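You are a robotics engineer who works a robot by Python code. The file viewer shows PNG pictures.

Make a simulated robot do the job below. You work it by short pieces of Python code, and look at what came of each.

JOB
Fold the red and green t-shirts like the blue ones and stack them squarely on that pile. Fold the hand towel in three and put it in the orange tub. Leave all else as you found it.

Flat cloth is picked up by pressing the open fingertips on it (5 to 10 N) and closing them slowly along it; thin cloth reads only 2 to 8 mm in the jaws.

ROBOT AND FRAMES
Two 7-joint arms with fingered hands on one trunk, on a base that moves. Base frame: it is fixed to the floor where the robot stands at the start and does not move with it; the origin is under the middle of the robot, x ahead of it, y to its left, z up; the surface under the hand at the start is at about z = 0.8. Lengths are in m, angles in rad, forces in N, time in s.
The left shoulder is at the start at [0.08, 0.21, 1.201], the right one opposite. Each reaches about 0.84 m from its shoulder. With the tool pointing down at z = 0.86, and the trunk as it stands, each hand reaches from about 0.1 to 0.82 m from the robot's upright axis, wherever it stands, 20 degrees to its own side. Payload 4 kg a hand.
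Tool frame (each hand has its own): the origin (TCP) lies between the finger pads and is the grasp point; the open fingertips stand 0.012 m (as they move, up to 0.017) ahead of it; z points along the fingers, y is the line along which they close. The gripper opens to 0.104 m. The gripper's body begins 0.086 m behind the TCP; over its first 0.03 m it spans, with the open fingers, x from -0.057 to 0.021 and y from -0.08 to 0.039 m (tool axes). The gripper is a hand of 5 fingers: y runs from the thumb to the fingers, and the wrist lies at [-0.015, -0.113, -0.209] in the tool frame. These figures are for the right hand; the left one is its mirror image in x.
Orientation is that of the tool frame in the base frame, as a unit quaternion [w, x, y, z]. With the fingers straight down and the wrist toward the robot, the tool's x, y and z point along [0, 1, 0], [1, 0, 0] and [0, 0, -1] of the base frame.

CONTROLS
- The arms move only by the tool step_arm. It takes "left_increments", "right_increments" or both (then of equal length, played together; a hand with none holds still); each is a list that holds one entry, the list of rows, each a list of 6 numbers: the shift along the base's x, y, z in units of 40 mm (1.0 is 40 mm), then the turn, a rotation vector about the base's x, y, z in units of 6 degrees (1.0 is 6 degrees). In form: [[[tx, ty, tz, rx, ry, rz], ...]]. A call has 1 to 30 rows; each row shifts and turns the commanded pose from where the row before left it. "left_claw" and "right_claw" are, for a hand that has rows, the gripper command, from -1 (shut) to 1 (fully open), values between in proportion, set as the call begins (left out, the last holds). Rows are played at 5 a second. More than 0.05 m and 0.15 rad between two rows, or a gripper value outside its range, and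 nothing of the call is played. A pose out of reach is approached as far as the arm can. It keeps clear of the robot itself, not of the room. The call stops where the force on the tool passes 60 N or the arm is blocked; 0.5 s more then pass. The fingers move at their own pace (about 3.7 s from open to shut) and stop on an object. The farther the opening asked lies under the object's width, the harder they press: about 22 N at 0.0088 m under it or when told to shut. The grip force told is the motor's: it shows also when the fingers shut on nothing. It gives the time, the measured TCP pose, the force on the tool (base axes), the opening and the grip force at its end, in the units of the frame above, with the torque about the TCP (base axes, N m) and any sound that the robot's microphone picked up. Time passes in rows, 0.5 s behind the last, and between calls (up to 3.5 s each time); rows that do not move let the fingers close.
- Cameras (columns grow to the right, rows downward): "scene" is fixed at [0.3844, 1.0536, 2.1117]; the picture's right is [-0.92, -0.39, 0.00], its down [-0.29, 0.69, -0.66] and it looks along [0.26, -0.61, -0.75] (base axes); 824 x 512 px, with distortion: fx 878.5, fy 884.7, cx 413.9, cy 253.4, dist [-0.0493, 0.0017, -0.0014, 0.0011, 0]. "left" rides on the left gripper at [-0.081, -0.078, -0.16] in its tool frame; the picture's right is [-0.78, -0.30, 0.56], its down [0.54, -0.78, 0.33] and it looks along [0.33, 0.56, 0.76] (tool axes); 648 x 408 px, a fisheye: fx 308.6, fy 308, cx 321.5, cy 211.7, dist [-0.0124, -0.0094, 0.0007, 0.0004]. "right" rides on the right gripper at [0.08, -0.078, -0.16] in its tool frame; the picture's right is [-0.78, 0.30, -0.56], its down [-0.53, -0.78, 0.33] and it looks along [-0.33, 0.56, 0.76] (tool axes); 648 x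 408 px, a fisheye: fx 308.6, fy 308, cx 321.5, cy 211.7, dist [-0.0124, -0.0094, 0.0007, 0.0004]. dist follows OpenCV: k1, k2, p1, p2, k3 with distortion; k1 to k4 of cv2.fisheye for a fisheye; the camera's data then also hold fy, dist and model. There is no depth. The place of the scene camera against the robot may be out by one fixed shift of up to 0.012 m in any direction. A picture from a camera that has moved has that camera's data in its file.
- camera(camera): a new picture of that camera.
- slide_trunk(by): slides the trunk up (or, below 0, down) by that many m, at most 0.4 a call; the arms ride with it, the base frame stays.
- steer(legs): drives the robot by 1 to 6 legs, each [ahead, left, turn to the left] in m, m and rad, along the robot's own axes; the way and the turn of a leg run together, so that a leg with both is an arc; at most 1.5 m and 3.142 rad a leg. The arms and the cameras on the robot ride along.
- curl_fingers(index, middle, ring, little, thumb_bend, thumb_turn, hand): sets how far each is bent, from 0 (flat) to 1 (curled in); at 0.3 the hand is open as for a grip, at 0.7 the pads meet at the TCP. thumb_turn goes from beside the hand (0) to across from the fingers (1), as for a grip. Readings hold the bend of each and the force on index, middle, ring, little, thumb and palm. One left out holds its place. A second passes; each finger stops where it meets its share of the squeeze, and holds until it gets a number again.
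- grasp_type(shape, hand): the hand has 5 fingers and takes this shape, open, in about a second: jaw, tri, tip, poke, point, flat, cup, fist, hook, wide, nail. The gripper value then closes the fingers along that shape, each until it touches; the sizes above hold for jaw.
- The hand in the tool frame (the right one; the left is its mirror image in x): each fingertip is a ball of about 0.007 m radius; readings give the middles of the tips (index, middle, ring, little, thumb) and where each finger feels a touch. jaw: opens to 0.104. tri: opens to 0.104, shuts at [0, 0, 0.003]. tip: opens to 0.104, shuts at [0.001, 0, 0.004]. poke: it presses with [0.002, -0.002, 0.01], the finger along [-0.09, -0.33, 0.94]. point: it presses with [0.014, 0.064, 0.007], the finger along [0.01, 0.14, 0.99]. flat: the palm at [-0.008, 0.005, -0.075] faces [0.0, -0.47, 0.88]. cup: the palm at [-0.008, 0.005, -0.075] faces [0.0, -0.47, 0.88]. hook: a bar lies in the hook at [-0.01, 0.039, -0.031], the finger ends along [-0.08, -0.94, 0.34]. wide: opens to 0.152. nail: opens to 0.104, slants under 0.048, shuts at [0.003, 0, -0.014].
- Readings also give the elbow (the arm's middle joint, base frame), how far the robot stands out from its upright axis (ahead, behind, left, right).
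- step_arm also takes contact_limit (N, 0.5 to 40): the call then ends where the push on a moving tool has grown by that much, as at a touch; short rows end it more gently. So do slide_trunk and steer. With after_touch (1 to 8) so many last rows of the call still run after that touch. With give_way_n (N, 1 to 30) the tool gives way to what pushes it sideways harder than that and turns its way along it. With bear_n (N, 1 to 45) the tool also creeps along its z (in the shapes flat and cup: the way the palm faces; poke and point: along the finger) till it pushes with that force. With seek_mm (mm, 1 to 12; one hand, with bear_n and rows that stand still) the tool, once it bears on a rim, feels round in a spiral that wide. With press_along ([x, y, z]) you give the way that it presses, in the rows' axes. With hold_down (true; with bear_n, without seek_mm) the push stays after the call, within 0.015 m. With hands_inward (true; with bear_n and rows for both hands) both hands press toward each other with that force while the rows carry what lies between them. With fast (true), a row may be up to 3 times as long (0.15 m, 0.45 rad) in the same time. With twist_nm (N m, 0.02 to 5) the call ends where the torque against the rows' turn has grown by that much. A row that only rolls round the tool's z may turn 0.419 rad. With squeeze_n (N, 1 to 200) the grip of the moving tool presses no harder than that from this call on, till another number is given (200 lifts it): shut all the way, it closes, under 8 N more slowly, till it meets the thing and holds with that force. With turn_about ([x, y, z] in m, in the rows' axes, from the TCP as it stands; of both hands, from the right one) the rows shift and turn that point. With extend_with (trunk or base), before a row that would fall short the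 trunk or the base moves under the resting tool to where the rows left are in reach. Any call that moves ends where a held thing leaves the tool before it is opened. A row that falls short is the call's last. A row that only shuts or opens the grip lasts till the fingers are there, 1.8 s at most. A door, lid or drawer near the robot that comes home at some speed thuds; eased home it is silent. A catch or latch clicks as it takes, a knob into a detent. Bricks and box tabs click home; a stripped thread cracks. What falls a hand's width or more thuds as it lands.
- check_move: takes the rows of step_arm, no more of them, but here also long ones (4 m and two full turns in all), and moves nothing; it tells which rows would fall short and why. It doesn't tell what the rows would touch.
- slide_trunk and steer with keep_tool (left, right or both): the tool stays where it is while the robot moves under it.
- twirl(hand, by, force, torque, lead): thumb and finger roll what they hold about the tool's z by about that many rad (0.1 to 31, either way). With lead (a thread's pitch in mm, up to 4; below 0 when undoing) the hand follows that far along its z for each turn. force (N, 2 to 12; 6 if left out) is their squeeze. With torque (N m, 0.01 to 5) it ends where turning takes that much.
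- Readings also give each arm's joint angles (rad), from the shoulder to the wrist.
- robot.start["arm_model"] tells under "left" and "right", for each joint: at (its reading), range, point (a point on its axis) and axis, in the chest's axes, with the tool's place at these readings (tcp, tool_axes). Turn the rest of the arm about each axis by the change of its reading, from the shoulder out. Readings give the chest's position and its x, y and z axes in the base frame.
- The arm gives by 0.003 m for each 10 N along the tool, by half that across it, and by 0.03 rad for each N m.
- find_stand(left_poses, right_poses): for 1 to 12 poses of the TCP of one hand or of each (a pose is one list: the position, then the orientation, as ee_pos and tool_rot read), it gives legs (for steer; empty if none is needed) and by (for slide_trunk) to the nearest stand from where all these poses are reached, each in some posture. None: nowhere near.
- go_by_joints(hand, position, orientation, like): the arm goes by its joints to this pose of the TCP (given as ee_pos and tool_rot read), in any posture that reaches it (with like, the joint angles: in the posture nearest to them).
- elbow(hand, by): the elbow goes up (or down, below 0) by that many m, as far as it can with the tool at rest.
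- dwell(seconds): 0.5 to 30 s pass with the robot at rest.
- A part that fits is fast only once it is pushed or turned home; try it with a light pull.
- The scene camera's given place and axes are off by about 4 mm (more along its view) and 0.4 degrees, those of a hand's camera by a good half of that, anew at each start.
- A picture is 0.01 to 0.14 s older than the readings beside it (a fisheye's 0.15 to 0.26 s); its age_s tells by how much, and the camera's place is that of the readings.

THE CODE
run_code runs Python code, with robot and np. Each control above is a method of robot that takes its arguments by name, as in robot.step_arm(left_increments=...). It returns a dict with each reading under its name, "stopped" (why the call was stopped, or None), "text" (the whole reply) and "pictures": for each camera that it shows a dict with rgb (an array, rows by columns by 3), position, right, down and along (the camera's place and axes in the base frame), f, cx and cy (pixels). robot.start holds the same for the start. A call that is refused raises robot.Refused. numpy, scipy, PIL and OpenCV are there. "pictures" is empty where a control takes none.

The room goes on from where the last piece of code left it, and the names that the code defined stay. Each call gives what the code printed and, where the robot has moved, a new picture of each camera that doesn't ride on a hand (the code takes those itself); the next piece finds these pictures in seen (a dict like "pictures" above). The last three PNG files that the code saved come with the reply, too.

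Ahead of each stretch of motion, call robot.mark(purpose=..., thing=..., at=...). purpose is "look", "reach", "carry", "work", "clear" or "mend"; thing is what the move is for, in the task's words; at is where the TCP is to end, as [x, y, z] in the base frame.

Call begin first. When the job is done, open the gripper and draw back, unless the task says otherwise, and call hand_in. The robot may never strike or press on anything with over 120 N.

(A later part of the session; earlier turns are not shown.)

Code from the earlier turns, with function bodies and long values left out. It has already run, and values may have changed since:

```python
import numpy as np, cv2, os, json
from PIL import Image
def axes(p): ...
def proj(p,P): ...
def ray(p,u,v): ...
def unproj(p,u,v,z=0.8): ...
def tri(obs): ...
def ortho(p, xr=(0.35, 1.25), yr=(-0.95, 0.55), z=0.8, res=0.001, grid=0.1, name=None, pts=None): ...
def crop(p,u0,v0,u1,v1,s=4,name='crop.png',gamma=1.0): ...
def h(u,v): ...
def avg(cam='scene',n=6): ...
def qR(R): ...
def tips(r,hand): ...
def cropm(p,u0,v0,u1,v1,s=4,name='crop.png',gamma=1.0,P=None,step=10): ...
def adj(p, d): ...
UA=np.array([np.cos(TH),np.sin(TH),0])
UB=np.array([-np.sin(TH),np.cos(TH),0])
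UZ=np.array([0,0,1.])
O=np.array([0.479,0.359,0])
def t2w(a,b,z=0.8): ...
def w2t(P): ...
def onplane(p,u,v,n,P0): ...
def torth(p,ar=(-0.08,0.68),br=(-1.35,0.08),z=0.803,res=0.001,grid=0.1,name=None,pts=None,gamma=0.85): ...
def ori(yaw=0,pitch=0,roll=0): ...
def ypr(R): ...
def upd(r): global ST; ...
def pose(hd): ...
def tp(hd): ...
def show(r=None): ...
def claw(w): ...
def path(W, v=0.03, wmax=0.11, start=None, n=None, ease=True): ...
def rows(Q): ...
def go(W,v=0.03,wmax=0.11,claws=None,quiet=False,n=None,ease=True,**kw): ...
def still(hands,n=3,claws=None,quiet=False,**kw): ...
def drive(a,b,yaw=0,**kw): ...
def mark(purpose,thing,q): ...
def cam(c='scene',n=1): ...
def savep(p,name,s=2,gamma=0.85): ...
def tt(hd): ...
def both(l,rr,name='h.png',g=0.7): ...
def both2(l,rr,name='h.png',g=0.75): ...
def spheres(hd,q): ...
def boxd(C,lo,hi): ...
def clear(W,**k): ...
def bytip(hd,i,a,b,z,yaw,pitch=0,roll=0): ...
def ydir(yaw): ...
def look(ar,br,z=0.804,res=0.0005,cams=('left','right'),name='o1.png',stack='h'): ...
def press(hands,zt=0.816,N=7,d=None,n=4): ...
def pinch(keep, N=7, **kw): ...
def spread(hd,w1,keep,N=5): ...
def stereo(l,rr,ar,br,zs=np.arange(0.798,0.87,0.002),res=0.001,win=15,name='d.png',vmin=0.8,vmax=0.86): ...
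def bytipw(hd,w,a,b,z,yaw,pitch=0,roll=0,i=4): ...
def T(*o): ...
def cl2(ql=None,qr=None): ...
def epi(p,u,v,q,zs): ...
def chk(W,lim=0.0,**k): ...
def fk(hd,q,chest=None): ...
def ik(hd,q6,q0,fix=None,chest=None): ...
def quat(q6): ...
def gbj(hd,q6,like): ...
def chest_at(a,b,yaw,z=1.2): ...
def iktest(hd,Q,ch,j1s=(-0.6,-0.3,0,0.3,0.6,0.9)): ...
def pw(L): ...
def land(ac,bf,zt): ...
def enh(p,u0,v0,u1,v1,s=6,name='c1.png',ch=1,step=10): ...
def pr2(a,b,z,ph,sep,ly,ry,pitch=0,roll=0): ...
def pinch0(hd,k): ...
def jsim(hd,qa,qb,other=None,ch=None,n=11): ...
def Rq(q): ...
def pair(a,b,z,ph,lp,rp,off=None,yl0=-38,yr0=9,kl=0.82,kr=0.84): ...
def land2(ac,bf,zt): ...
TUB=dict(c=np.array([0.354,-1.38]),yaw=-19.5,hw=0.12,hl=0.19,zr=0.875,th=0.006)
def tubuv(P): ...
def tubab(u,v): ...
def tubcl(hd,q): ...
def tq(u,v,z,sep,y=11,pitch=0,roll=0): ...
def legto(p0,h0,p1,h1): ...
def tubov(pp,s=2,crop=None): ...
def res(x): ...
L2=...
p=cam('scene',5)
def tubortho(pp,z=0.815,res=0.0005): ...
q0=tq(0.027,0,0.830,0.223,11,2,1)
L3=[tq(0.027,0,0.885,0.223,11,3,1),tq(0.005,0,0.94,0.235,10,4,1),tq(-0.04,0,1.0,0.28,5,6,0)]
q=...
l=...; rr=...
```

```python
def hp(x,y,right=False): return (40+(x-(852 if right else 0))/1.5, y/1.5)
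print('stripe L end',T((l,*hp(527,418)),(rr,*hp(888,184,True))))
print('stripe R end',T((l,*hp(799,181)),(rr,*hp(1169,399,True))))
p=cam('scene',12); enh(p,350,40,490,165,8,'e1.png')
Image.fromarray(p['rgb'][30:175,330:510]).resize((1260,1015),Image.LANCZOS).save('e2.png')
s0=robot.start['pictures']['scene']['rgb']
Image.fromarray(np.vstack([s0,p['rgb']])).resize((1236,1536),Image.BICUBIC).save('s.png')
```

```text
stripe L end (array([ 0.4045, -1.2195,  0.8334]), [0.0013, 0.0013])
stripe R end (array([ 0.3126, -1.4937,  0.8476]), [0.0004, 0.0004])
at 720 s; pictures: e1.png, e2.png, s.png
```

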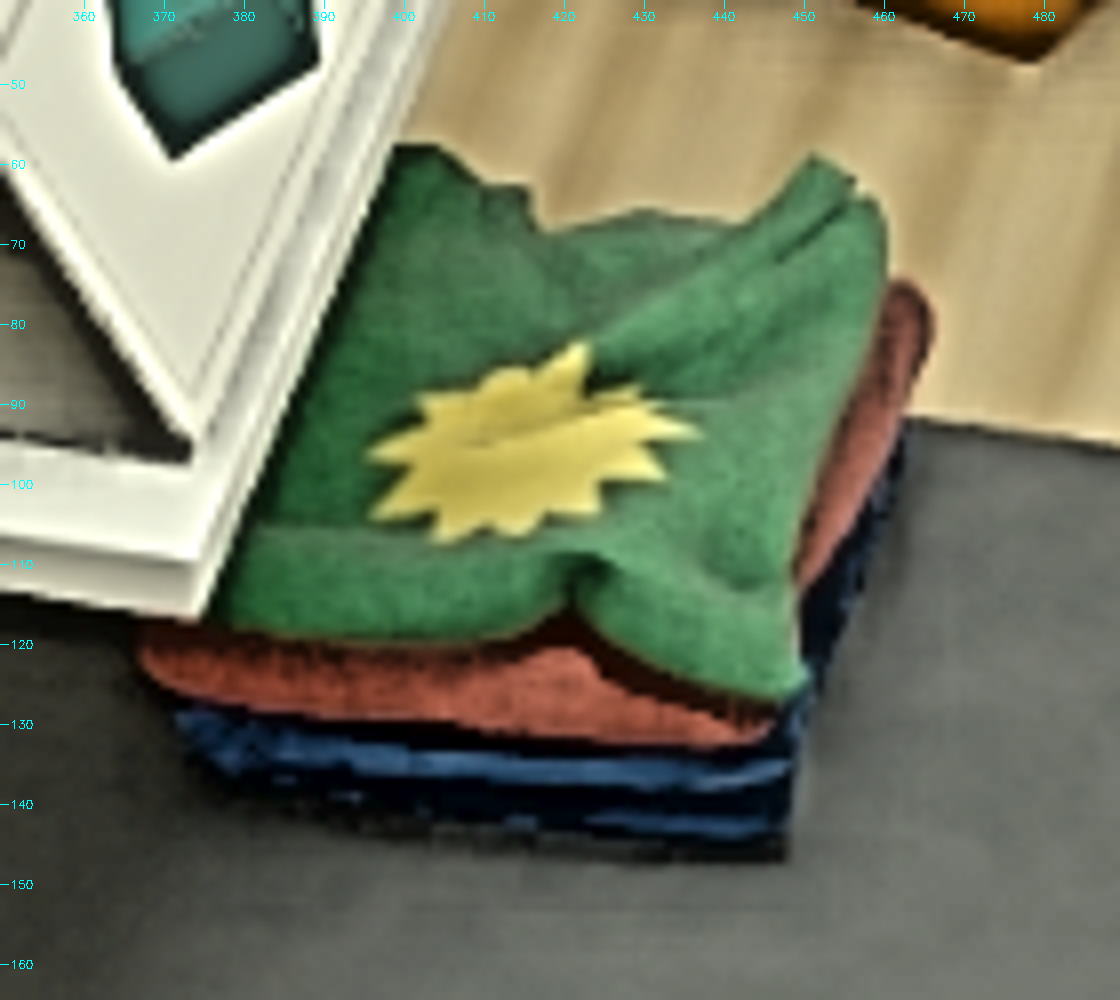

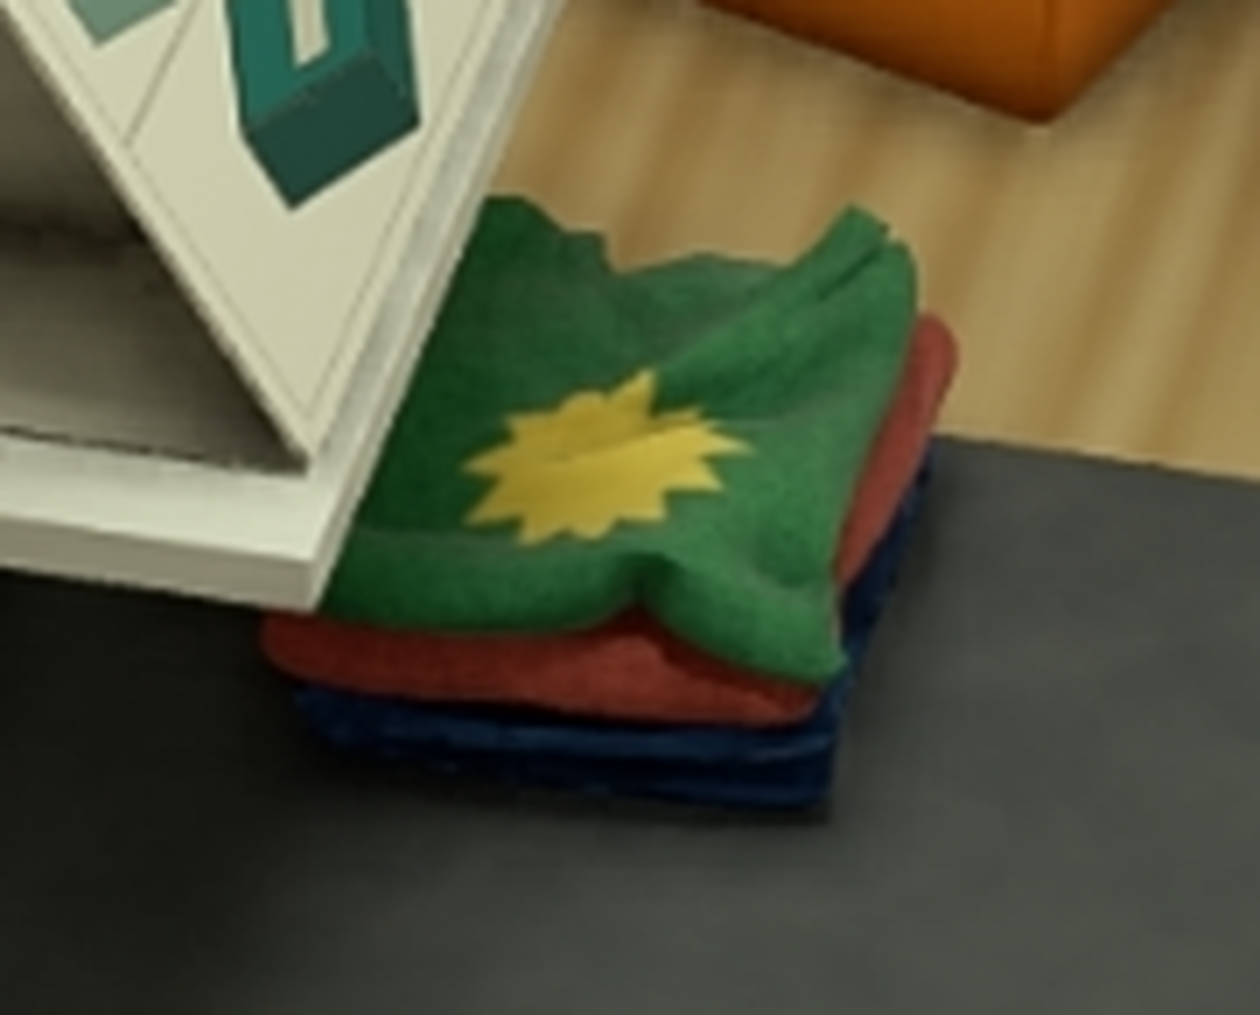

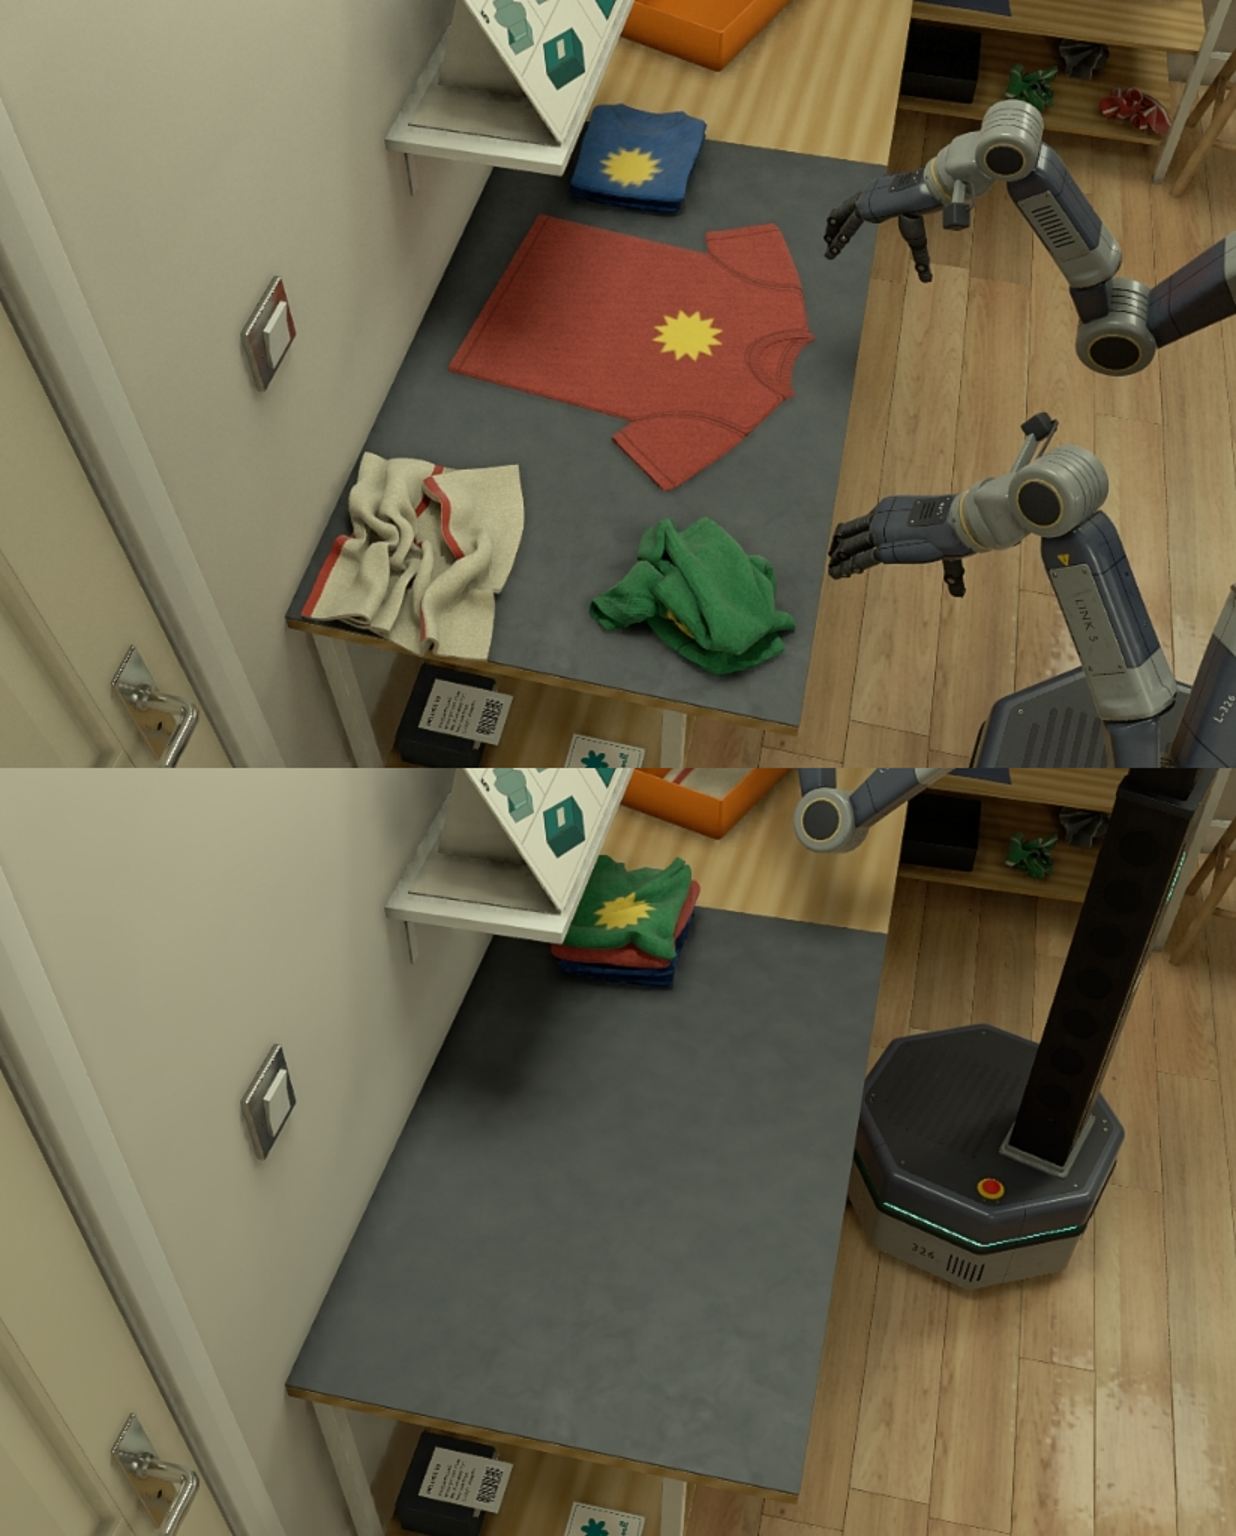

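```python
l=cam('left',25); rr=cam('right',25)
from scipy.ndimage import gaussian_filter as gf
def tubsamp(pp,z,res=0.001):
    us=np.arange(0.09,-0.115,-res); vs=np.arange(0.18,-0.18,-res); V,U=np.meshgrid(vs,us); y=np.radians(TUB['yaw'])
    A=TUB['c'][0]+U*np.cos(y)-V*np.sin(y); B=TUB['c'][1]+U*np.sin(y)+V*np.cos(y)
    uv=proj(pp,O+A[...,None]*UA+B[...,None]*UB+z*UZ).astype(np.float32)
    g=pp['rgb'].astype(np.float32).mean(2)
    return cv2.remap(g,uv[...,0],uv[...,1],cv2.INTER_CUBIC),us,vs
zs=np.arange(0.80,0.865,0.0015); S=[]
for z in zs:
    a,us,vs=tubsamp(l,z); b,_,_=tubsamp(rr,z)
    a=gf(a,1.0); b=gf(b,1.0)
    a=a-cv2.GaussianBlur(a,(0,0),sigmaX=4,sigmaY=0.1); b=b-cv2.GaussianBlur(b,(0,0),sigmaX=4,sigmaY=0.1)
    a=np.clip(a,-2,2); b=np.clip(b,-2,2)
    s=(4,9); S.append(gf(a*b,s)/np.sqrt(gf(a*a,s)*gf(b*b,s)+1e-9))
S=np.array(S); Z=zs[S.argmax(0)]; M=S.max(0)
for u in np.arange(0.05,-0.101,-0.015):
    i=np.argmin(abs(us-u)); print(f'{u:6.3f}',' '.join(f'{(Z[i,j]-0.8)*1000:3.0f}({M[i,j]:.1f})' for j in [np.argmin(abs(vs-v)) for v in np.arange(0.135,-0.14,-0.03)]))
enh(l,490,85,610,185,9,'e1.png'); enh(rr,180,200,300,300,9,'e2.png')
```

```text
0.050  19(0.4)  40(0.3)  36(0.4)  40(0.3)  57(0.5)  42(0.4)   0(0.3)  64(0.5)  39(0.5)  21(0.4)
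 0.035  34(0.5)   0(0.4)  36(0.5)  37(0.6)  37(0.5)  39(0.8)  39(0.8)  42(0.6)  46(0.5)  52(0.8)
 0.020  37(0.8)  39(0.7)  37(0.8)  36(0.9)  36(0.8)  36(0.7)  37(0.8)  42(0.8)  48(0.8)  54(0.8)
 0.005  31(0.8)  27(0.8)  27(0.7)  25(0.8)  25(0.8)  25(0.8)  28(0.9)  28(0.8)  30(0.7)  37(0.8)
-0.010  22(0.9)  21(0.9)  21(0.9)  22(0.9)  22(0.9)  22(0.9)  22(0.9)  24(0.9)  24(0.9)  34(0.8)
-0.025  22(0.9)  21(0.9)  21(0.9)  21(0.9)  22(0.9)  22(0.9)  22(0.9)  22(0.9)  24(0.9)  28(0.8)
-0.040  22(0.9)  21(0.9)  21(0.9)  22(0.9)  22(0.9)  22(0.9)  22(0.9)  24(0.9)  24(0.9)  27(0.9)
-0.055  22(0.9)  22(0.9)  22(0.8)  22(0.9)  22(0.9)  24(0.9)  24(0.8)  24(0.9)  25(0.9)  28(0.9)
-0.070  24(0.9)  24(0.8)  24(0.8)  25(0.8)  27(0.8)  27(0.8)  28(0.8)  27(0.8)  28(0.9)  30(0.9)
-0.085  25(0.9)  25(0.8)  25(0.8)  30(0.7)  31(0.8)  33(0.8)  33(0.8)  33(0.8)  31(0.8)  31(0.9)
-0.100  28(0.7)  28(0.4)  25(0.3)  28(0.4)  33(0.5)  33(0.4)  36(0.3)  37(0.5)  37(0.4)  36(0.7)
at 720 s; pictures: e1.png, e2.png
```

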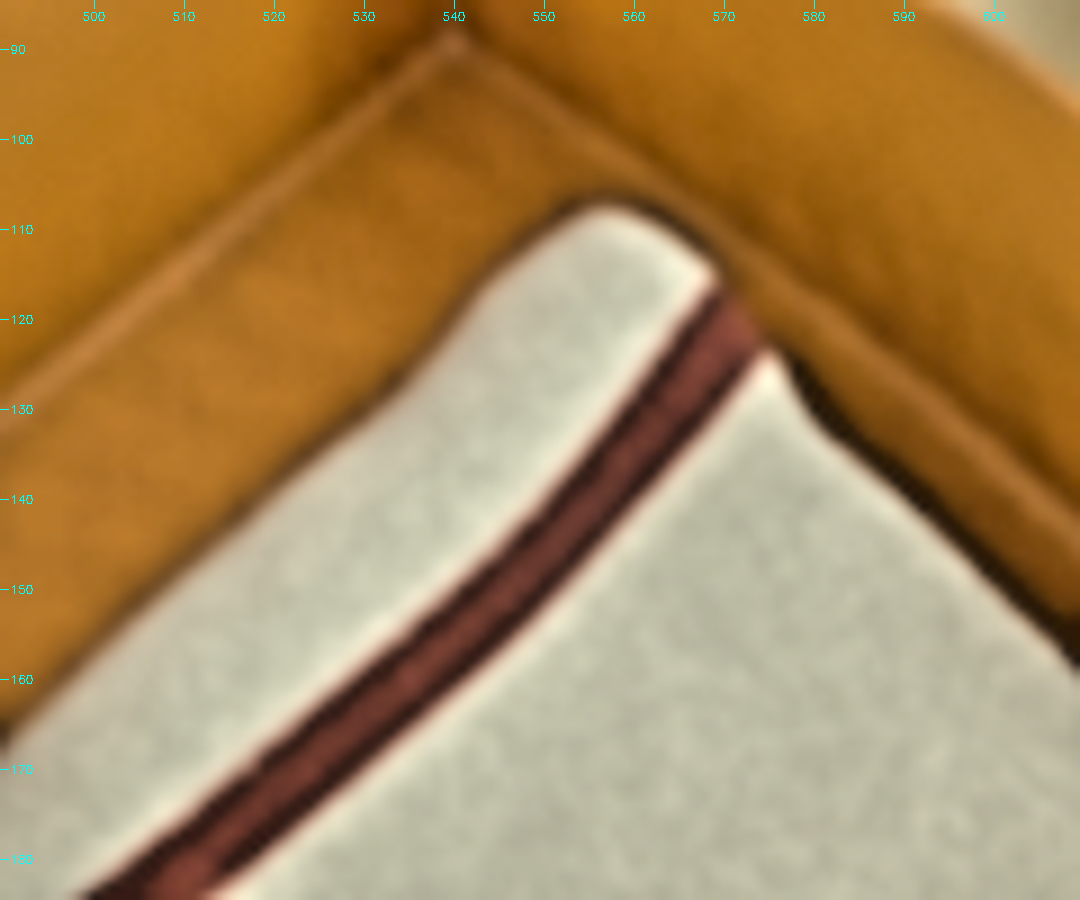

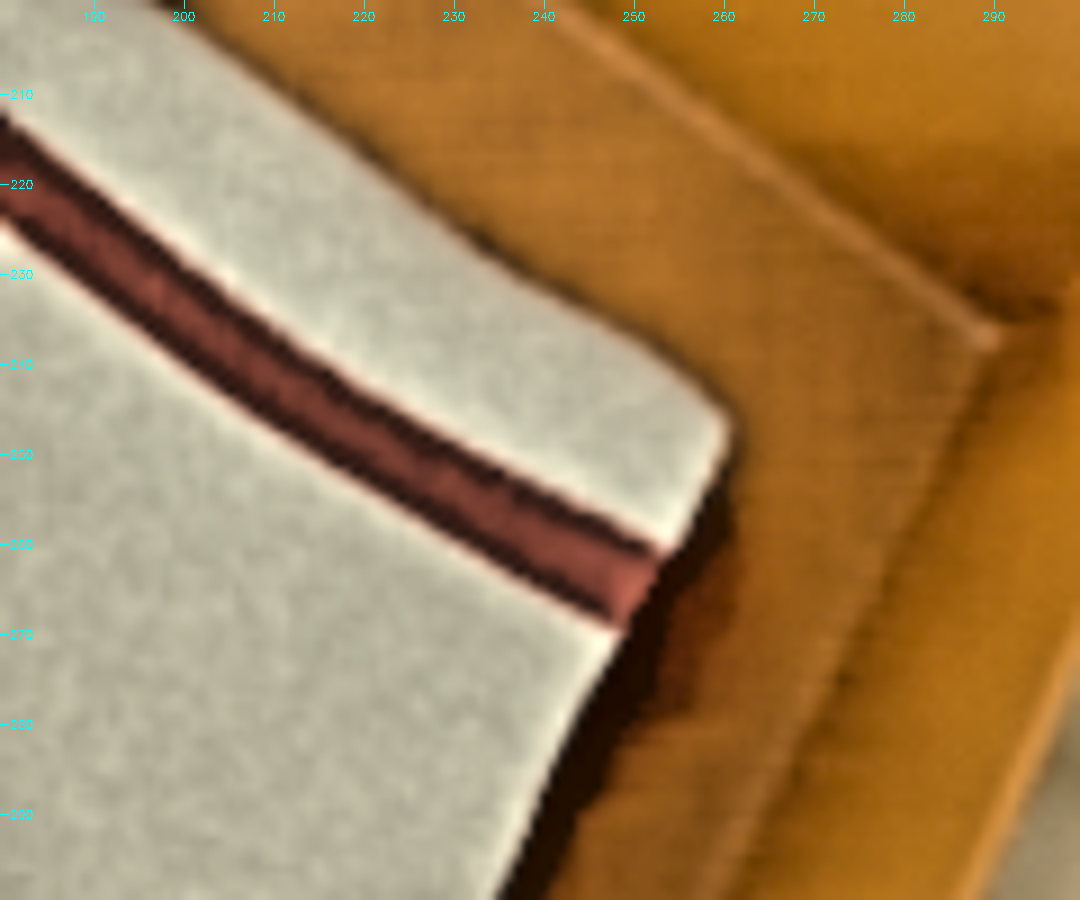

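```python
def rq(u,v,z,y=11,pi_=0,ro=1): return (*tubab(u,v),z,TUB['yaw']+y,pi_,ro)
WR=[rq(-0.012,-0.118,0.94,10,2),rq(-0.006,-0.114,0.878,10,-2),rq(-0.003,-0.114,0.838,10,-3)]
WL=[rq(-0.08,0.16,1.01,-2,8,0),rq(-0.14,0.18,1.02,0,10,0),rq(-0.17,0.19,1.02,0,10,0)]
for q in WR: print(tubcl('right',q))
W={'left':WL,'right':WR}
if chk(W,v=0.02):
    mark('work','hand towel',WR[-1])
    go(W,v=0.02,claws={'left':1.0})
    print(tubuv(tt('right')).round(3))
    l=cam('left',4); rr=cam('right',4); both2(l,rr)
```

```text
{'near': 0.106, 'far': 0.105, 'L': 0.297, 'R': 0.061}
{'near': 0.063, 'far': 0.056, 'L': 0.256, 'R': 0.026}
{'near': 0.044, 'far': 0.037, 'L': 0.235, 'R': 0.013}
clear {'left': {'shelf': np.float64(0.155), 'wall': np.float64(0.176), 'table': np.float64(0.186)}, 'right': {'shelf': np.float64(0.421), 'wall': np.float64(0.224), 'table': np.float64(0.022)}, 'hands': np.float64(0.077)}
10 rows: every row is in reach
stopped: None t 722.1
left [ 0.2501 -1.1247  1.0205] [-19.5  10.1  -0.1] F [0.4, -0.6, 0.1] open 0.1023 grip 0.0 ff [0.0, 0.0, 0.1, 0.1, 0.1, 0.0] elb [ 0.04 -0.92  0.95]
right [ 0.3063 -1.4658  0.8382] [-9.3 -2.8  0.9] F [-1.3, -0.3, 1.4] open 0.0508 grip 0.0 ff [0.0, 0.0, 0.0, 0.0, 0.0, 0.0] elb [-0.09 -1.5   0.96]
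base [-0.257 -1.177] -18.5 chest z 1.197
[[ 0.027 -0.102  0.833]
 [ 0.03  -0.119  0.833]
 [ 0.033 -0.136  0.836]
 [ 0.038 -0.15   0.848]
 [-0.037 -0.119  0.837]]
at 722 s; pictures: scene, h.png
```

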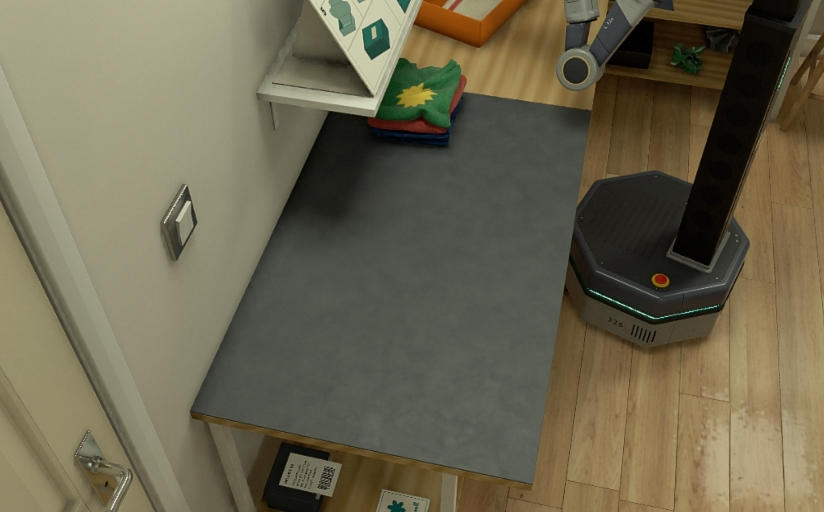

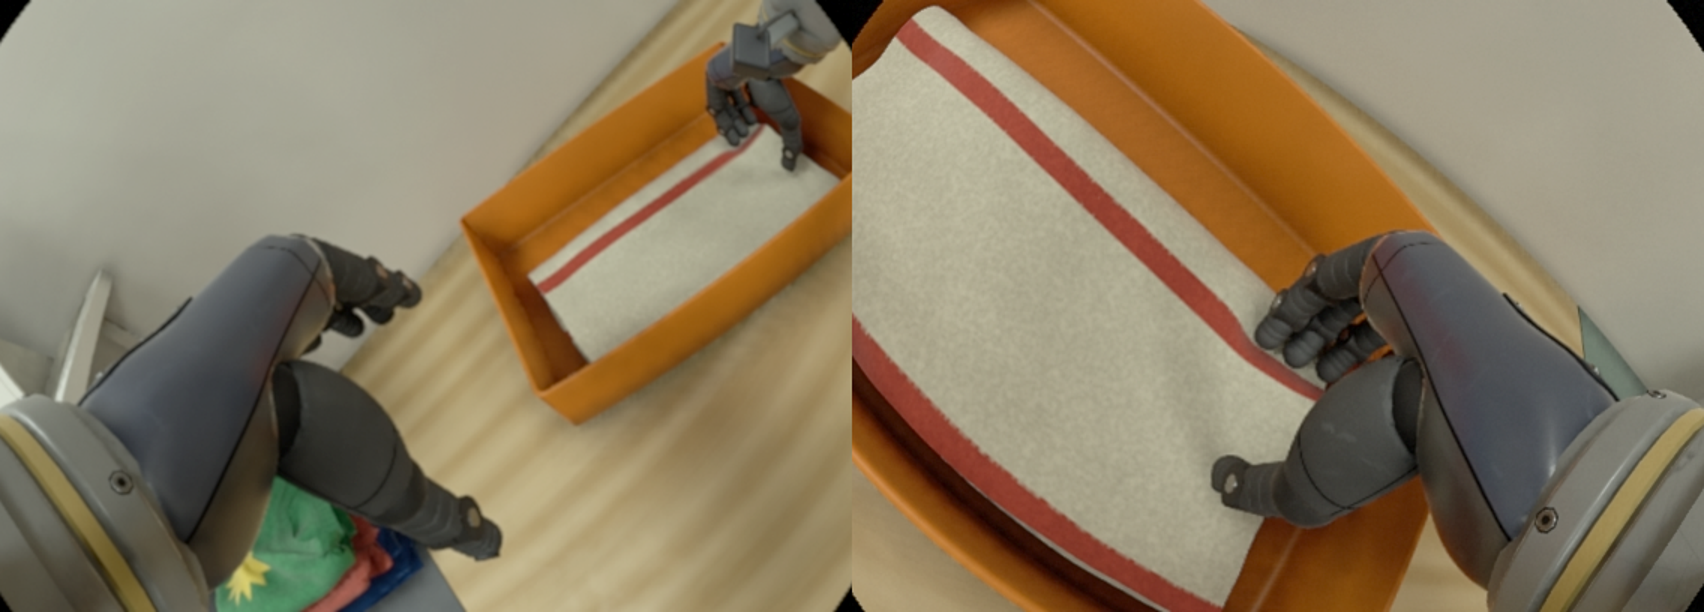

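```python
r=press(['right'],0.831,5,n=3); show(r)
WR=[rq(-0.004,-0.114,0.875,10,-2),rq(-0.015,-0.118,0.94,9,2),rq(-0.05,-0.135,0.99,6,6,0)]
mark('clear','hand towel',WR[-1])
go({'right':WR},v=0.025)
l=cam('left',20); rr=cam('right',20); both2(l,rr)
Image.fromarray(np.hstack([tubortho(l,0.82),tubortho(rr,0.82)])).save('o1.png')
S=[]
for z in zs:
    a,us,vs=tubsamp(l,z); b,_,_=tubsamp(rr,z)
    a=gf(a,1.2); b=gf(b,1.2)
    a=a-cv2.GaussianBlur(a,(0,0),sigmaX=5,sigmaY=0.1); b=b-cv2.GaussianBlur(b,(0,0),sigmaX=5,sigmaY=0.1)
    a=np.clip(a,-2,2); b=np.clip(b,-2,2)
    s=(4,9); S.append(gf(a*b,s)/np.sqrt(gf(a*a,s)*gf(b*b,s)+1e-9))
S=np.array(S); Z=zs[S.argmax(0)]; M=S.max(0)
for u in np.arange(0.05,-0.06,-0.015):
    i=np.argmin(abs(us-u)); print(f'{u:6.3f}',' '.join(f'{(Z[i,j]-0.8)*1000:3.0f}({M[i,j]:.1f})' for j in [np.argmin(abs(vs-v)) for v in np.arange(0.135,-0.14,-0.03)]))
```

```text
stopped: None t 723.4
left [ 0.25   -1.1247  1.0207] [-19.5  10.1  -0.1] F [0.4, -0.6, 0.2] open 0.1023 grip 0.2 ff [0.1, 0.0, 0.0, 0.1, 0.0, 0.0] elb [ 0.04 -0.92  0.95]
right [ 0.3058 -1.4661  0.8315] [-9.3 -2.7  0.9] F [-1.3, -0.1, 3.9] open 0.0505 grip 0.0 ff [0.1, 0.0, 0.1, 0.1, 0.0, 0.1] elb [-0.09 -1.49  0.96]
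base [-0.257 -1.177] -18.5 chest z 1.197
stopped: None t 725.6
left [ 0.2505 -1.125   1.0205] [-19.5  10.   -0.1] F [0.2, -0.7, 0.2] open 0.1023 grip 0.1 ff [0.1, 0.0, 0.0, 0.1, 0.0, 0.0] elb [ 0.04 -0.92  0.95]
right [ 0.2553 -1.4707  0.989 ] [-13.7   5.8  -0.1] F [-1.1, 0.4, -0.5] open 0.0505 grip 0.1 ff [0.0, 0.0, 0.0, 0.0, 0.0, 0.0] elb [-0.08 -1.51  0.97]
base [-0.257 -1.177] -18.5 chest z 1.197
 0.050  21(0.4)   9(0.2)  49(0.4)   0(0.3)  31(0.4)  39(0.5)  22(0.2)  40(0.6)  33(0.7)  43(0.7)
 0.035  36(0.4)  15(0.3)  39(0.4)  36(0.6)  34(0.7)  36(0.6)  51(0.6)  37(0.8)  40(0.7)  43(0.9)
 0.020  39(0.8)  40(0.7)  36(0.7)  34(0.7)  33(0.7)  33(0.6)  36(0.6)  37(0.7)  39(0.8)  39(0.9)
 0.005  30(0.8)  28(0.7)  28(0.7)  27(0.8)  25(0.7)  25(0.7)  28(0.8)  31(0.8)  31(0.7)  33(0.9)
-0.010  22(0.9)  22(0.8)  22(0.8)  22(0.8)  22(0.8)  22(0.9)  24(0.8)  24(0.8)  24(0.8)  31(0.9)
-0.025  22(0.9)  21(0.8)  21(0.8)  22(0.9)  22(0.8)  22(0.8)  22(0.8)  24(0.7)  24(0.9)  30(0.9)
-0.040  24(0.9)  22(0.9)  22(0.9)  22(0.9)  22(0.9)  24(0.8)  22(0.8)  24(0.8)  24(0.8)  27(0.9)
-0.055  22(0.9)  22(0.9)  22(0.8)  22(0.8)  24(0.9)  24(0.8)  24(0.7)  24(0.8)  25(0.8)  28(0.9)
at 726 s; pictures: scene, h.png, o1.png
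```

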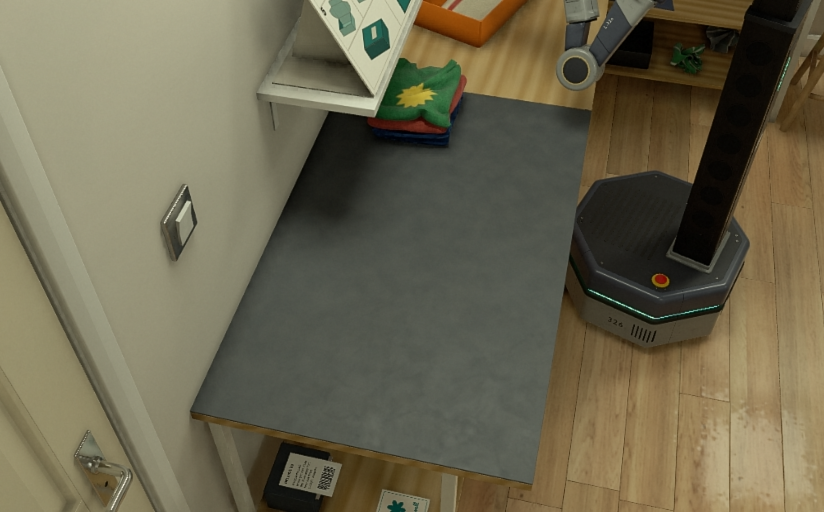

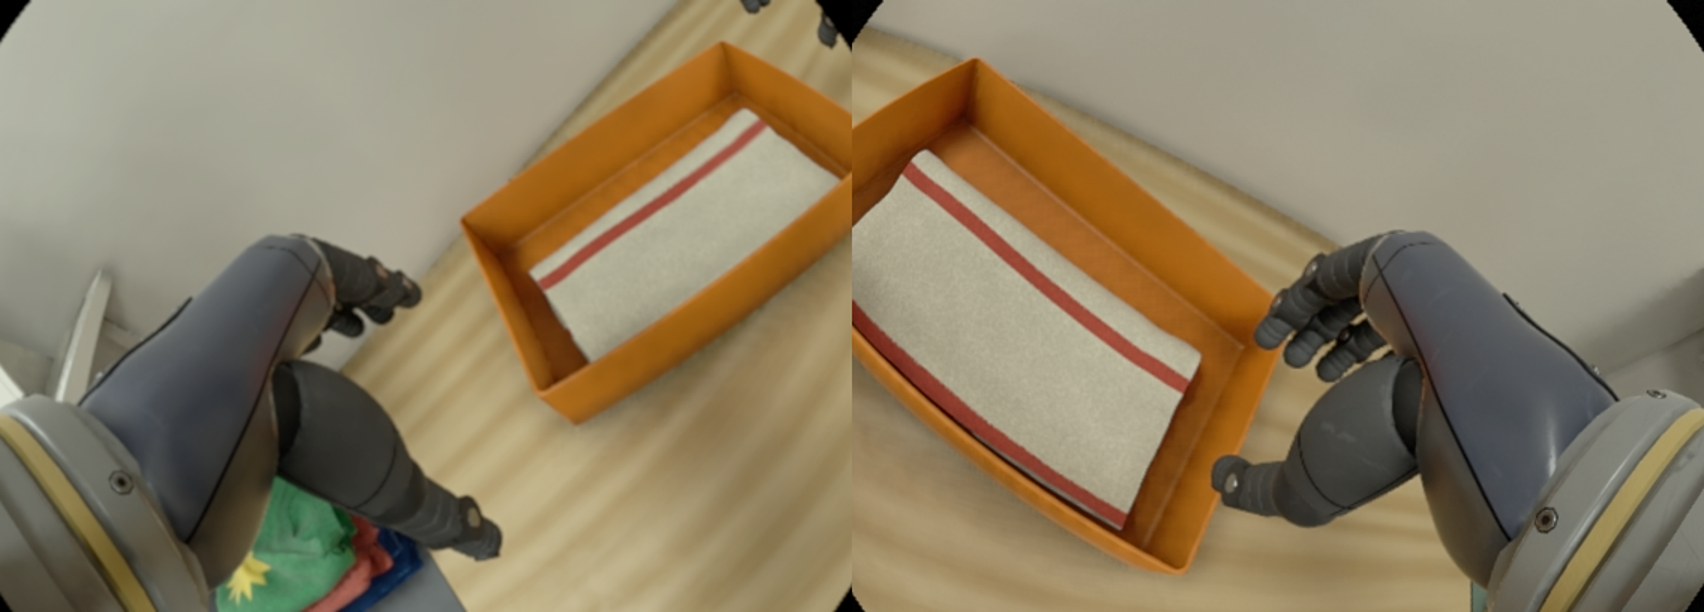

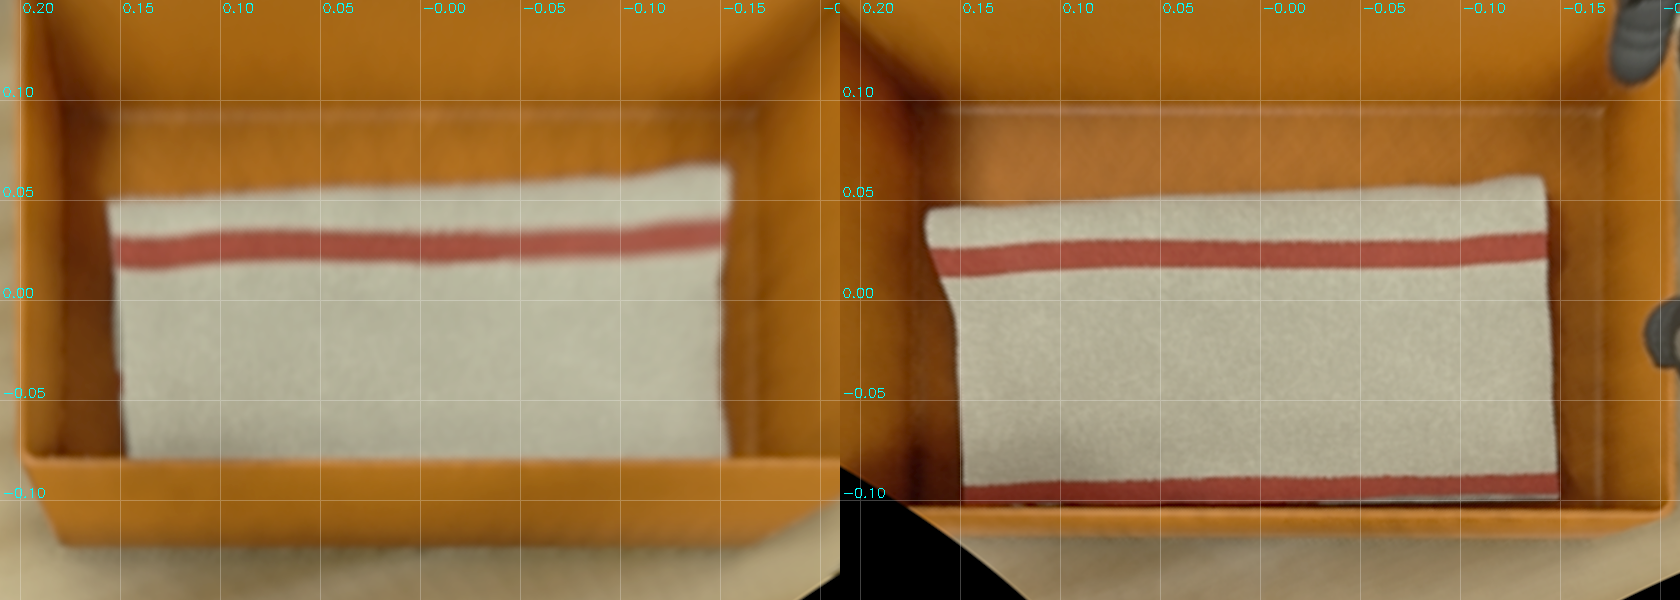

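```python
W={'left':[rq(-0.215,0.17,1.035,0,14,0)],'right':[rq(-0.215,-0.21,1.035,0,14,0)]}
if chk(W,v=0.03):
    mark('clear','hand towel',W['right'][-1])
    go(W,n=8,claws={'left':1.0,'right':1.0})
    l=cam('left',4); rr=cam('right',4); both2(l,rr)
    p=cam('scene',6); Image.fromarray(p['rgb'][0:200,320:620]).resize((1350,900),Image.LANCZOS).save('e2.png')
```

```text
clear {'left': {'shelf': np.float64(0.155), 'wall': np.float64(0.286), 'table': np.float64(0.207)}, 'right': {'shelf': np.float64(0.434), 'wall': np.float64(0.284), 'table': np.float64(0.175)}, 'hands': np.float64(0.147)}
8 rows: every row is in reach
stopped: None t 727.8
left [ 0.2009 -1.1278  1.0345] [-19.4  13.7   0.2] F [0.8, -0.5, -0.6] open 0.1023 grip 0.0 ff [0.0, 0.1, 0.0, 0.1, 0.0, 0.1] elb [ 0.03 -0.93  0.94]
right [ 0.0748 -1.4871  1.0347] [-19.3  14.    0. ] F [0.1, -1.7, -0.4] open 0.097 grip 0.1 ff [0.1, 0.0, 0.0, 0.0, 0.1, 0.1] elb [-0.16 -1.5   0.92]
base [-0.257 -1.177] -18.5 chest z 1.1967
at 734 s; pictures: scene, h.png, e2.png
```

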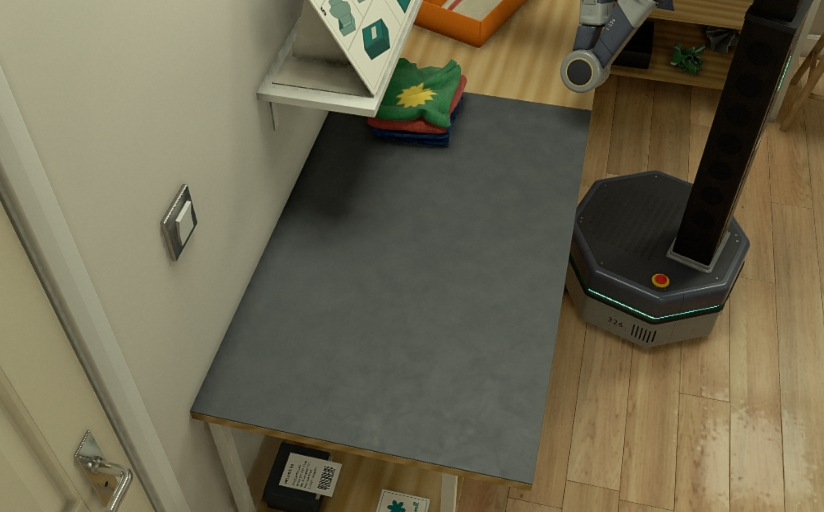

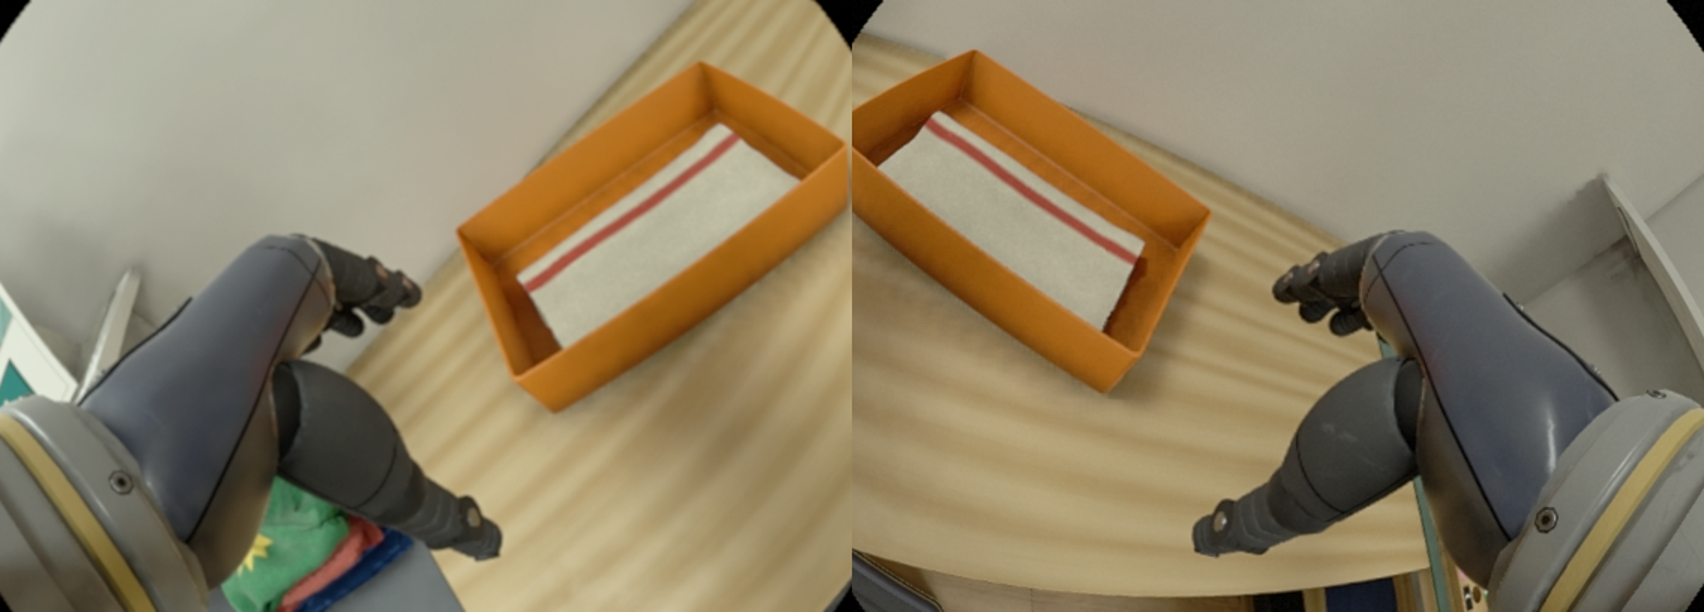

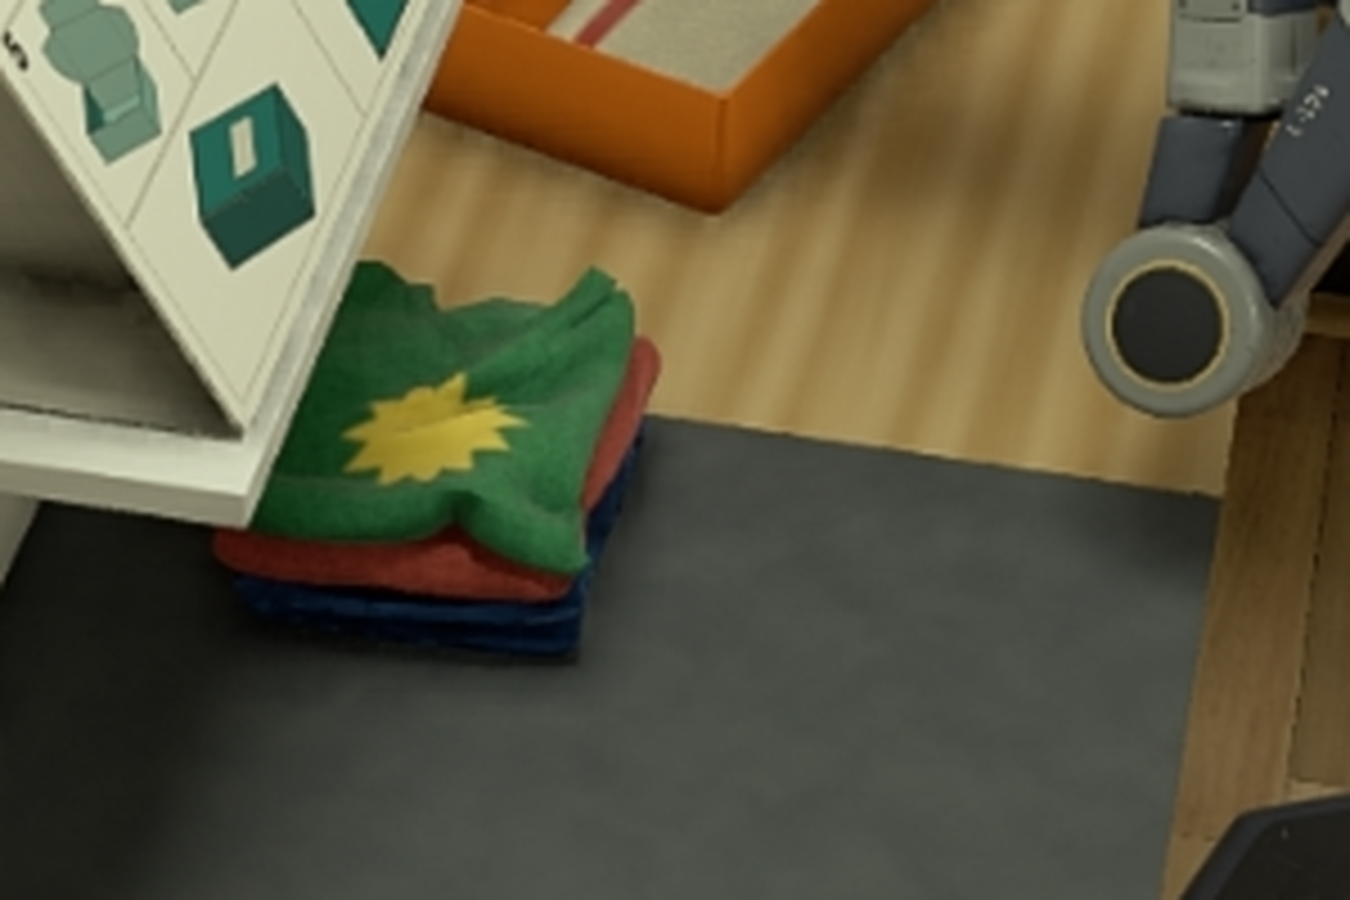

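Request:
hand_in()

```text
Handed in.
```

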